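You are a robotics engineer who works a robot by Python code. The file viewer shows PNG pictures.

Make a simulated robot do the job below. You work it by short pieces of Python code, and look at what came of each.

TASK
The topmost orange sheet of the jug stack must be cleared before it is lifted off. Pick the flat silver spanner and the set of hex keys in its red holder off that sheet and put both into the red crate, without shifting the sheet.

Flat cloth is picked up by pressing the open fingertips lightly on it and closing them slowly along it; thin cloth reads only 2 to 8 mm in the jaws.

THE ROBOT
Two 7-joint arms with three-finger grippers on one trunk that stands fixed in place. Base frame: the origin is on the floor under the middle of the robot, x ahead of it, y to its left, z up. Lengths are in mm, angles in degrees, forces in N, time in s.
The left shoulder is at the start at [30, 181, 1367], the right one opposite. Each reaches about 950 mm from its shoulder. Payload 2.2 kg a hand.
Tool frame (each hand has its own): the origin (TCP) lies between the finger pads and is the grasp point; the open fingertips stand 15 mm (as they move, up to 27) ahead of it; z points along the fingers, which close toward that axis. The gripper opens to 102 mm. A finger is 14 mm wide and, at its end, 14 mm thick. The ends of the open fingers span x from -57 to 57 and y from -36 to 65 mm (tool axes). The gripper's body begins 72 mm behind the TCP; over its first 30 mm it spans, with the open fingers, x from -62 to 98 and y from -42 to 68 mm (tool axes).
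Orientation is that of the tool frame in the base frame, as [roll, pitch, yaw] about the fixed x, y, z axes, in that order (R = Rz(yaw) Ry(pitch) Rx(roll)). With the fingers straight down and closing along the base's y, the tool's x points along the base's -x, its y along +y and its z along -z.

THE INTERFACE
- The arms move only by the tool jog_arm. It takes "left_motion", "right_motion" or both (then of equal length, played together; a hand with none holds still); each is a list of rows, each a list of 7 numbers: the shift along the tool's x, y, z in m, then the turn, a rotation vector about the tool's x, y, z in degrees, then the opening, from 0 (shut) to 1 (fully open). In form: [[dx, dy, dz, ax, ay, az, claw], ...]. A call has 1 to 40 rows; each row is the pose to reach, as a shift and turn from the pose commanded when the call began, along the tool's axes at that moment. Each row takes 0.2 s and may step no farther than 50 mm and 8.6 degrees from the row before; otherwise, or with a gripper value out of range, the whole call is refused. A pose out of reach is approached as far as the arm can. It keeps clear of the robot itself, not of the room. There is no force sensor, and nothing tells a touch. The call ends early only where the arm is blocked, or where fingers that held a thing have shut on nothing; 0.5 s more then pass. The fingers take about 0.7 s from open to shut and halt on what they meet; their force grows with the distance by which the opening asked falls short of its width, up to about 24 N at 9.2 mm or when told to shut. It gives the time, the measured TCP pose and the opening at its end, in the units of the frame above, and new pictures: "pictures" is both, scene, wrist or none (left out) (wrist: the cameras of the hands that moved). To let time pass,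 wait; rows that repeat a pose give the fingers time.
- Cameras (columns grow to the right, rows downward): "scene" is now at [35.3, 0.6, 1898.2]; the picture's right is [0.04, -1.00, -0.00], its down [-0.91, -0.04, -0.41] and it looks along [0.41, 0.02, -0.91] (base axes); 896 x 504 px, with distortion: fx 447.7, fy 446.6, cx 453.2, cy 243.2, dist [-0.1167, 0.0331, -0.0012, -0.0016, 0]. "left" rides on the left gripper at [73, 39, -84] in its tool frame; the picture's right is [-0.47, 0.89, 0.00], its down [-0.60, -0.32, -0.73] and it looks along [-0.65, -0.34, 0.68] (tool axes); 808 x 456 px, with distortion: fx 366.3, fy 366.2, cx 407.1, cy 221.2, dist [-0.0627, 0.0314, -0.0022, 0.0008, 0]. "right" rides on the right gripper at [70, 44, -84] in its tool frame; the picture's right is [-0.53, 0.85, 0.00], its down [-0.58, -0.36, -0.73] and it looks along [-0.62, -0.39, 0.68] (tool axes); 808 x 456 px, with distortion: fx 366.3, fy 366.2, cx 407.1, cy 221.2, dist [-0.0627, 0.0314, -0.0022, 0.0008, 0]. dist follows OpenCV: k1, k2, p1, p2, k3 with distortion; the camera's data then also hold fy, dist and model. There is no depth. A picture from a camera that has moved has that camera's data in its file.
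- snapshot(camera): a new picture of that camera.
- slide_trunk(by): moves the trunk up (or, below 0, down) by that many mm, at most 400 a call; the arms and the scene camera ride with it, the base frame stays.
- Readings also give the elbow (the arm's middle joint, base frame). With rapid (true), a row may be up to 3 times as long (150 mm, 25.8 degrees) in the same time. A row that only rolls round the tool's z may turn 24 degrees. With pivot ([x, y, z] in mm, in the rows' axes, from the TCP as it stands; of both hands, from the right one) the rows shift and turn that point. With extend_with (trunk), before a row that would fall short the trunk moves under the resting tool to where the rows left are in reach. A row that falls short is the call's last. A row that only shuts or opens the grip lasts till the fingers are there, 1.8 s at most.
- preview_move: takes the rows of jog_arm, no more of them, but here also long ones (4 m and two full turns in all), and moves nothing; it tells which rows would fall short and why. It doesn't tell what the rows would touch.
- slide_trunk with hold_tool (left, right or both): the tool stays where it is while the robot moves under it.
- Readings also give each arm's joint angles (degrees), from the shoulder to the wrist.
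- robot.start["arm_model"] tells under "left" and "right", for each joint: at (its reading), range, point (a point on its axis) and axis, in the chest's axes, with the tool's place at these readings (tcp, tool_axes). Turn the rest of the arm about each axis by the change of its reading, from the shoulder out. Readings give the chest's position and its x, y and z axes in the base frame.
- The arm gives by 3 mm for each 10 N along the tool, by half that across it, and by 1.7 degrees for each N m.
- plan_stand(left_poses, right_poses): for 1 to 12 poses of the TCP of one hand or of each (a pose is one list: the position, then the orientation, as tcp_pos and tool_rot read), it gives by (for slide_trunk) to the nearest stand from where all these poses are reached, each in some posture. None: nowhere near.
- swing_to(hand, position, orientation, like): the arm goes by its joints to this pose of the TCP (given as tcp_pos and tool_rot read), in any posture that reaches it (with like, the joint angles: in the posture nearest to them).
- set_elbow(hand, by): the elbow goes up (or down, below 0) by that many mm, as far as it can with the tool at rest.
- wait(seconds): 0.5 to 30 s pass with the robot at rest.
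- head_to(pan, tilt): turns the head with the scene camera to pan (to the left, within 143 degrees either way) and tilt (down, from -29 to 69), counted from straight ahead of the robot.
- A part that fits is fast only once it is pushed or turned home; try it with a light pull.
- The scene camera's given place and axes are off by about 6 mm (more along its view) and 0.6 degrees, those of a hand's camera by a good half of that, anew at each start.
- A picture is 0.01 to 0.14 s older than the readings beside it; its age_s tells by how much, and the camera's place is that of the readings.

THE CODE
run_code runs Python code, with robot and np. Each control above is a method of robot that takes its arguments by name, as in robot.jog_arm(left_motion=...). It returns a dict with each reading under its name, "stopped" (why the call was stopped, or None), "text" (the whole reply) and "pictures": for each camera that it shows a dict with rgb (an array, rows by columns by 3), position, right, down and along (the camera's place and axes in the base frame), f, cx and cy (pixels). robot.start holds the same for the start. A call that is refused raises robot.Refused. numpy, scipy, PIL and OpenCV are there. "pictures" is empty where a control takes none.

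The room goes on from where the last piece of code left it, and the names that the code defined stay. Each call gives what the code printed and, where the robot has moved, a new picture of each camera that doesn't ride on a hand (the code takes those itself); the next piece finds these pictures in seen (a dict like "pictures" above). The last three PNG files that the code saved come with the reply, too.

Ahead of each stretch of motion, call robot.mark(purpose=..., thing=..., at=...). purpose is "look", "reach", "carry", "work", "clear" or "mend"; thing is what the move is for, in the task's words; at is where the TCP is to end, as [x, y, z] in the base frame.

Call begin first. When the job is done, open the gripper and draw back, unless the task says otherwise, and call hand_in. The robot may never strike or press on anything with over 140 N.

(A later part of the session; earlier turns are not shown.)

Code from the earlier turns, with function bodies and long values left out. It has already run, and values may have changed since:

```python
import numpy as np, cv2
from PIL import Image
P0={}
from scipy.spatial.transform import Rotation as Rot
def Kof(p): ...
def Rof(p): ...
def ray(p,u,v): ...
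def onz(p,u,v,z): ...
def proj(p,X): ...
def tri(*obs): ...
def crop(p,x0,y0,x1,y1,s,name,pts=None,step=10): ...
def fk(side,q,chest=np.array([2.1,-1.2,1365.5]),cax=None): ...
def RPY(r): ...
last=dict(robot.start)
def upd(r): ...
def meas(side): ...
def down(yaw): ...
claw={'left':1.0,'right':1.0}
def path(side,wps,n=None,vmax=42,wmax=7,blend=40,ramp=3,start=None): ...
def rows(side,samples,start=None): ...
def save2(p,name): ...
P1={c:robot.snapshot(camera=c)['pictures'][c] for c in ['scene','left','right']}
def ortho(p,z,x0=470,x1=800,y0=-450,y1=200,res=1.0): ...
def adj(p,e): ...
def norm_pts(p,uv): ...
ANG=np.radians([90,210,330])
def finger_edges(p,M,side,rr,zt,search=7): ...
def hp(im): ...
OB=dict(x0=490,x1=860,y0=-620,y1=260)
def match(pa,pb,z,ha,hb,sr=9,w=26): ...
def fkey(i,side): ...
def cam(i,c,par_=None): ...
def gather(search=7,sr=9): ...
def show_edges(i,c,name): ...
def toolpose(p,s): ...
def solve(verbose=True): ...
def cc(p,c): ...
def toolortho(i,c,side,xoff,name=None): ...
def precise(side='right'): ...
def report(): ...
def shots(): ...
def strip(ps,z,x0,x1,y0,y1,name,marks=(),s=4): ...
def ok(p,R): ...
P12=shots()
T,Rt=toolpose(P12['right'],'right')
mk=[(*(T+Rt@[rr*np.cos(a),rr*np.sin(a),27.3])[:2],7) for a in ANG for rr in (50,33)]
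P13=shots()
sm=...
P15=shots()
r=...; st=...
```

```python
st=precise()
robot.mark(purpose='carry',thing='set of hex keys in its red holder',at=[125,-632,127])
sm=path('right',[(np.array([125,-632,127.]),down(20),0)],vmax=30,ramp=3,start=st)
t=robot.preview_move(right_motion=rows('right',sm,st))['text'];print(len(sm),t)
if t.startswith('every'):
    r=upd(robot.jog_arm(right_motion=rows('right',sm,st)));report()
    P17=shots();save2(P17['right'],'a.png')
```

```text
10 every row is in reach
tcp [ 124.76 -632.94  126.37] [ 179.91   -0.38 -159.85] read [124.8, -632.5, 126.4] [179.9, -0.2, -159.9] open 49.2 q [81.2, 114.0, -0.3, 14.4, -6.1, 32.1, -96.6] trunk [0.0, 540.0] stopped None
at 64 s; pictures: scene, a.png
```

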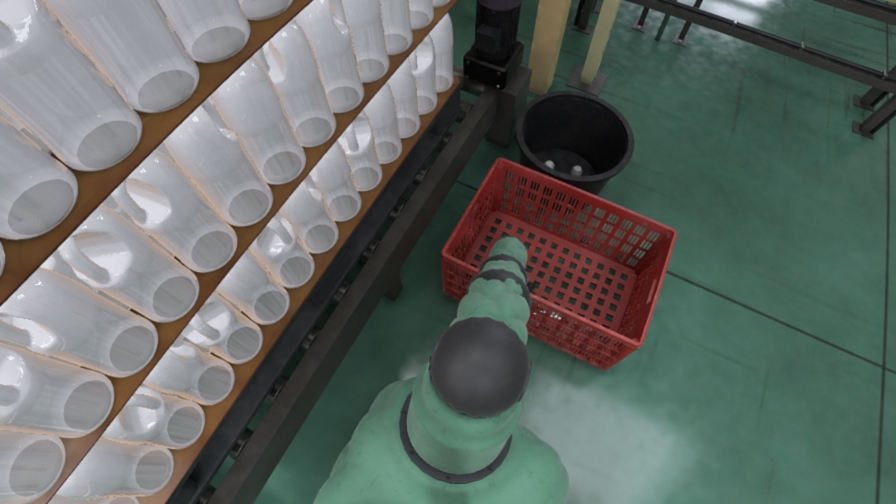

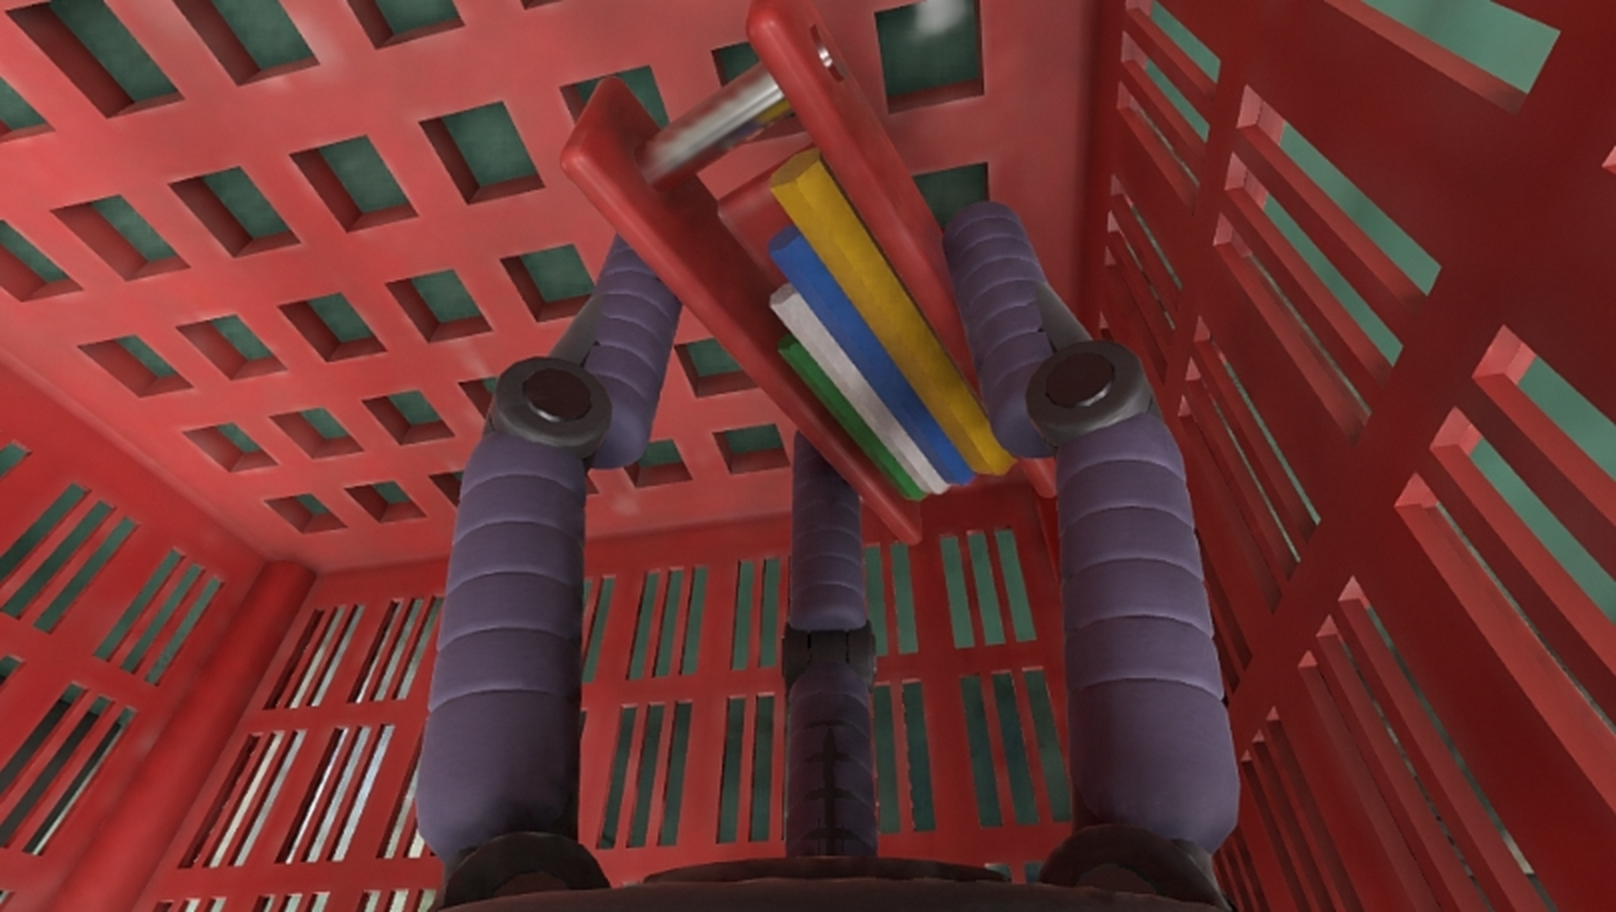

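```python
robot.mark(purpose='clear',thing='set of hex keys in its red holder',at=[125,-680,520])
r=upd(robot.jog_arm(right_motion=[[0,0,0,0,0,0,0.68]]));claw['right']=0.68;report()
P18=shots();save2(P18['right'],'a.png')
```

```text
tcp [ 124.86 -633.06  126.26] [ 179.84   -0.43 -159.84] read [124.9, -632.7, 126.3] [179.8, -0.2, -159.9] open 67.3 q [81.1, 115.1, -1.8, 14.4, -6.2, 32.6, -96.6] trunk [0.0, 540.0] stopped None
at 65 s; pictures: scene, a.png
```

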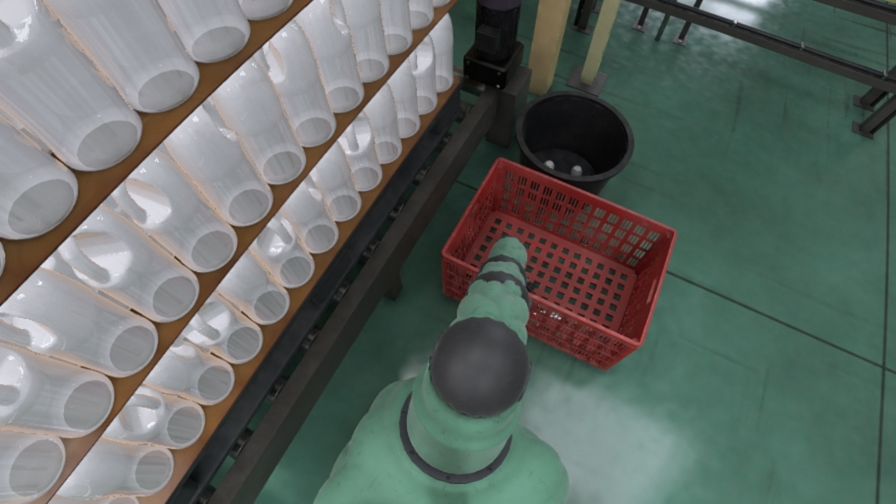

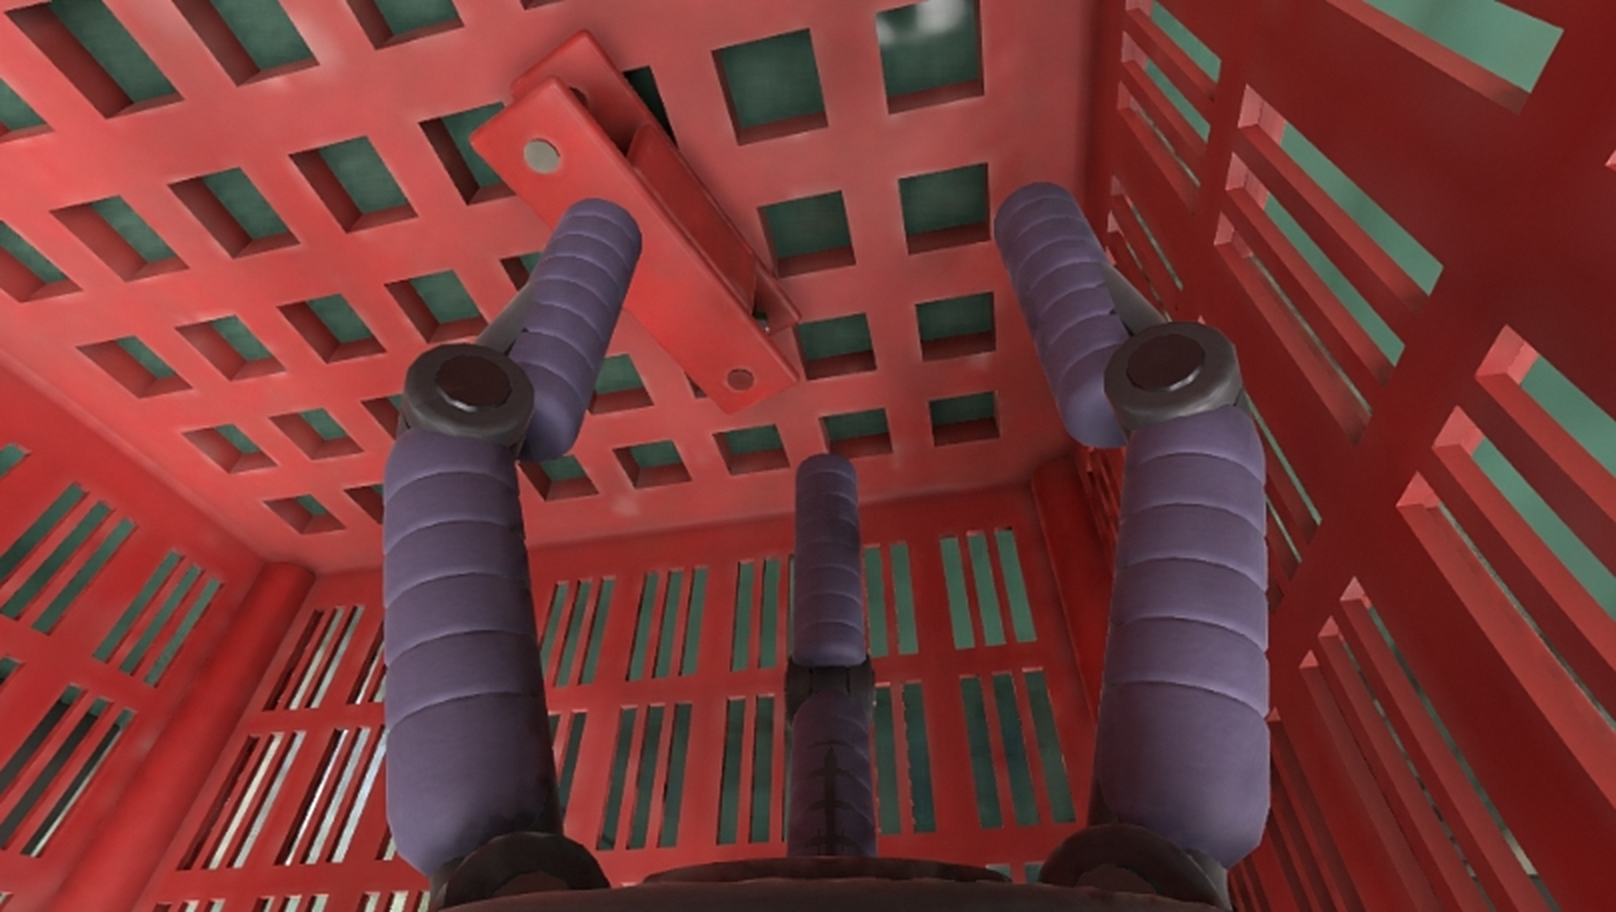

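```python
st=precise()
robot.mark(purpose='clear',thing='set of hex keys in its red holder',at=[50,-700,560])
sm=path('right',[(np.array([90,-675,350.]),Rot.from_euler('y',8,degrees=True)*down(20),0.7),(np.array([50,-700,560.]),Rot.from_euler('y',22,degrees=True)*down(20),1.0)],vmax=42,blend=40,start=st)
t=robot.preview_move(right_motion=rows('right',sm,st))['text'];print(len(sm),t)
if t.startswith('every'):
    r=upd(robot.jog_arm(right_motion=rows('right',sm,st)));claw['right']=1;report()
    P19=shots();save2(P19['right'],'a.png')
kw=dict(x0=470,x1=800,y0=-250,y1=450)
A=ortho(cc(P1['left'],'left'),1326.5,**kw);B=ortho(cc(P15['left'],'left'),1326.5,**kw)
kw=dict(x0=470,x1=800,y0=-700,y1=0)
C=ortho(cc(P0['scene'],'scene'),1326.5,**kw);D=ortho(cc(P15['scene'],'scene'),1326.5,**kw)
Image.fromarray(np.vstack([np.hstack([A,C]),np.hstack([B,D])])).save('b.png')
for pa,pb,c in ((P1,P15,'left'),(P0,P15,'scene')):
    a,b=cc(pa[c],c),cc(pb[c],c);m=match(a,b,1326.5,hp(ortho(a,1326.5,**OB)),hp(ortho(b,1326.5,**OB)))
    print(c,len(m),np.median([onz(b,*x[1],1326.5)-onz(a,*x[0],1326.5) for x in m],axis=0))
```

```text
14 every row is in reach
tcp [  46.72 -698.82  558.81] [ 172.38  -20.09 -158.64] read [46.4, -698.7, 558.7] [172.6, -20.2, -158.5] open 99.3 q [79.5, 26.3, 29.2, 75.9, -40.4, 40.0, -66.2] trunk [0.0, 540.0] stopped None
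left 45 [ 0.4 -1.6  0. ]
scene 72 [ 0.9 -0.8  0. ]
at 68 s; pictures: scene, a.png, b.png
```

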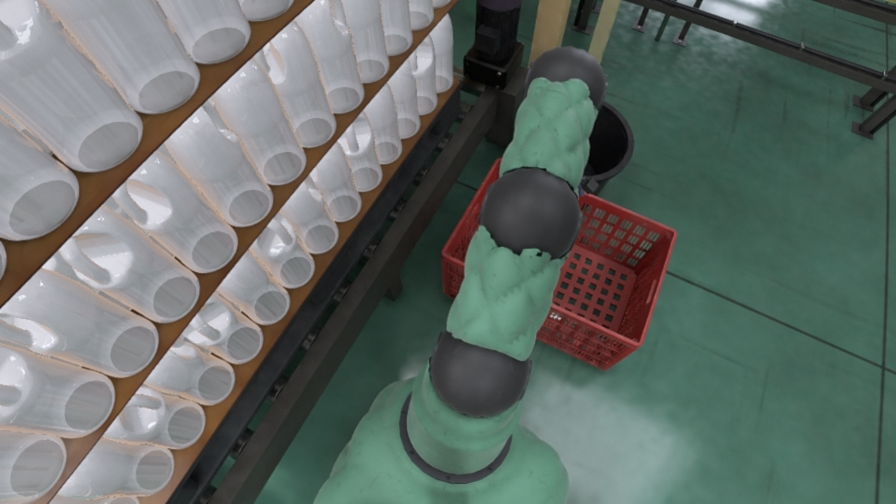

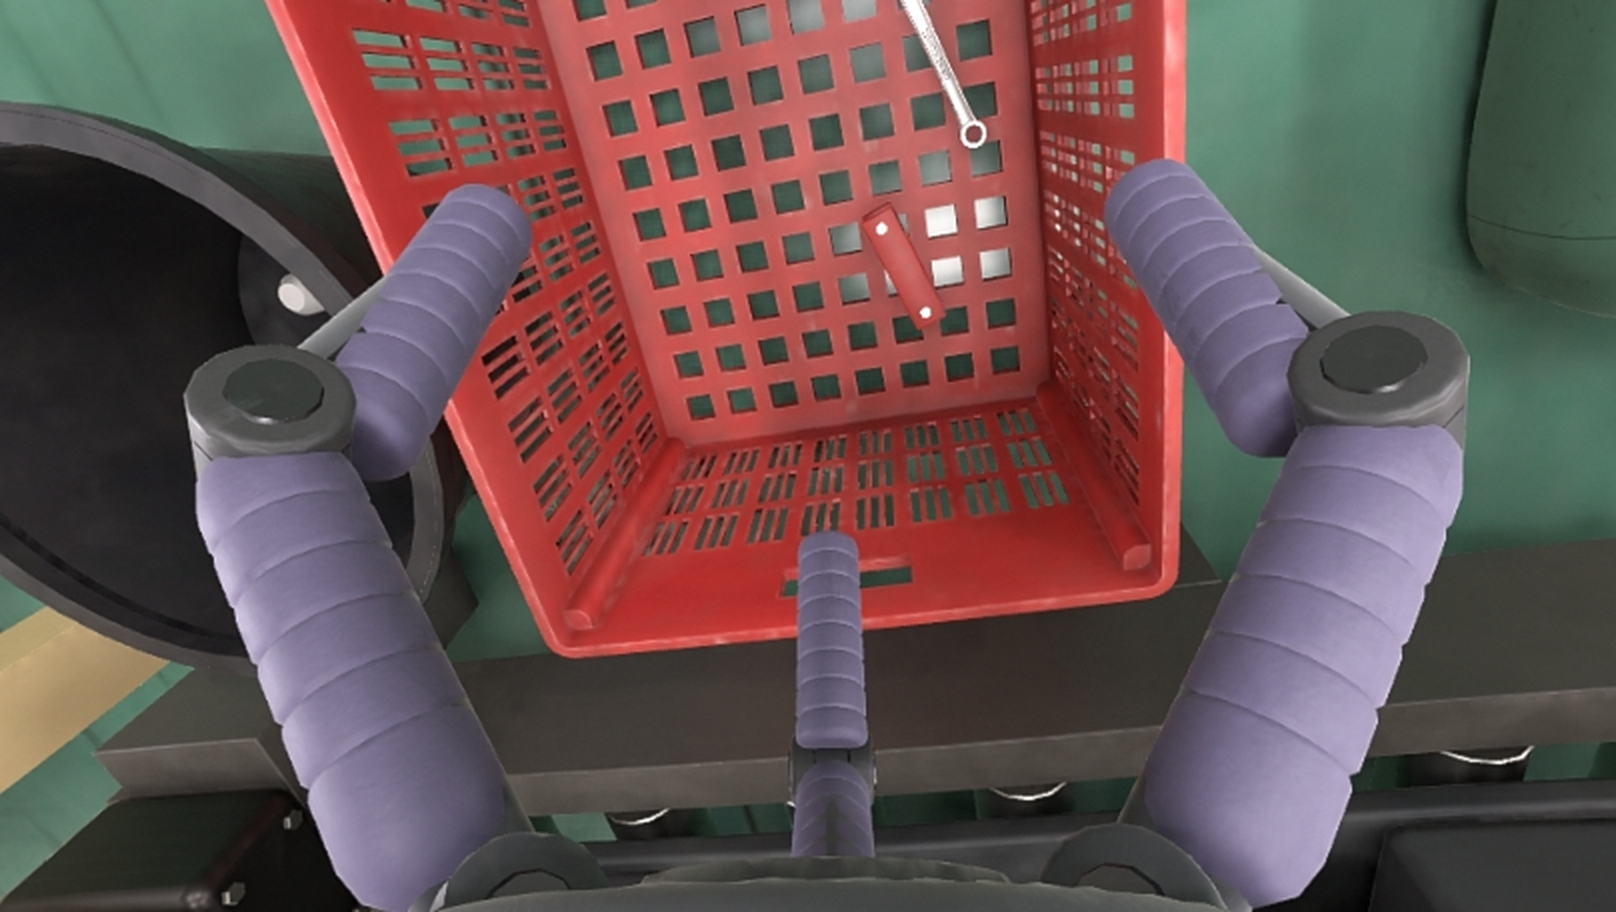

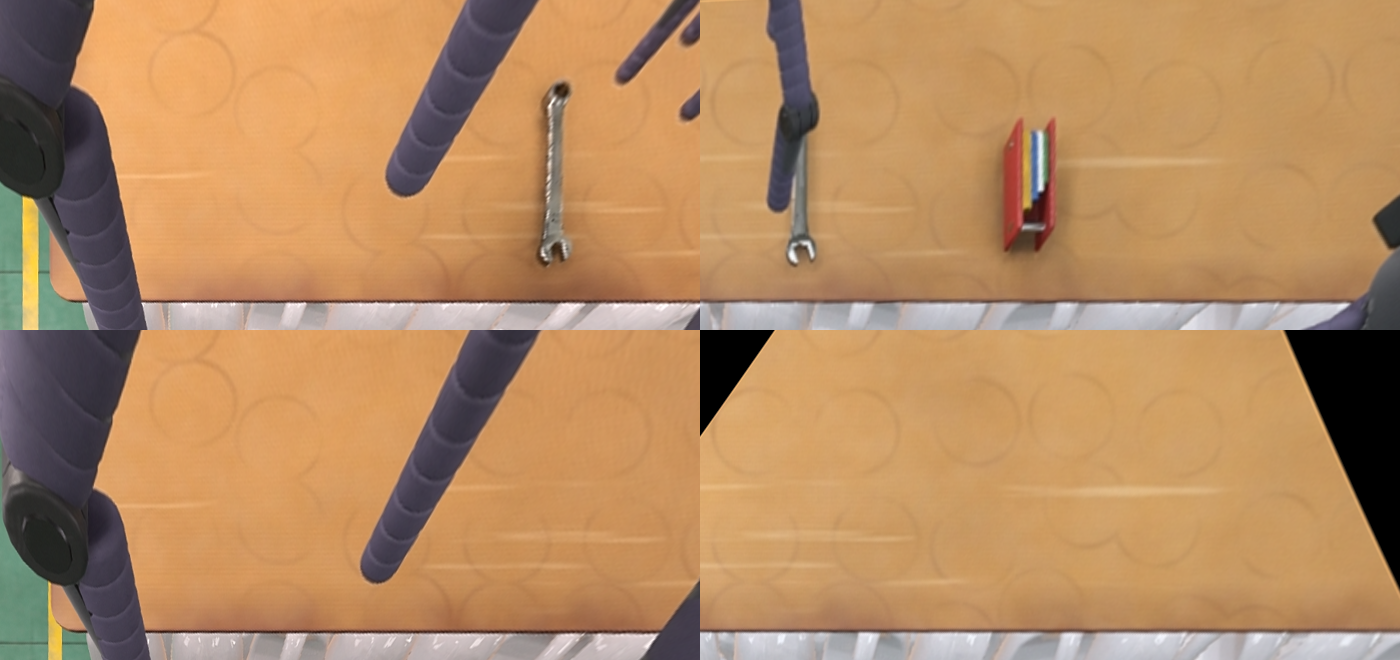

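Request:
hand_in()

```text
Handed in.
```

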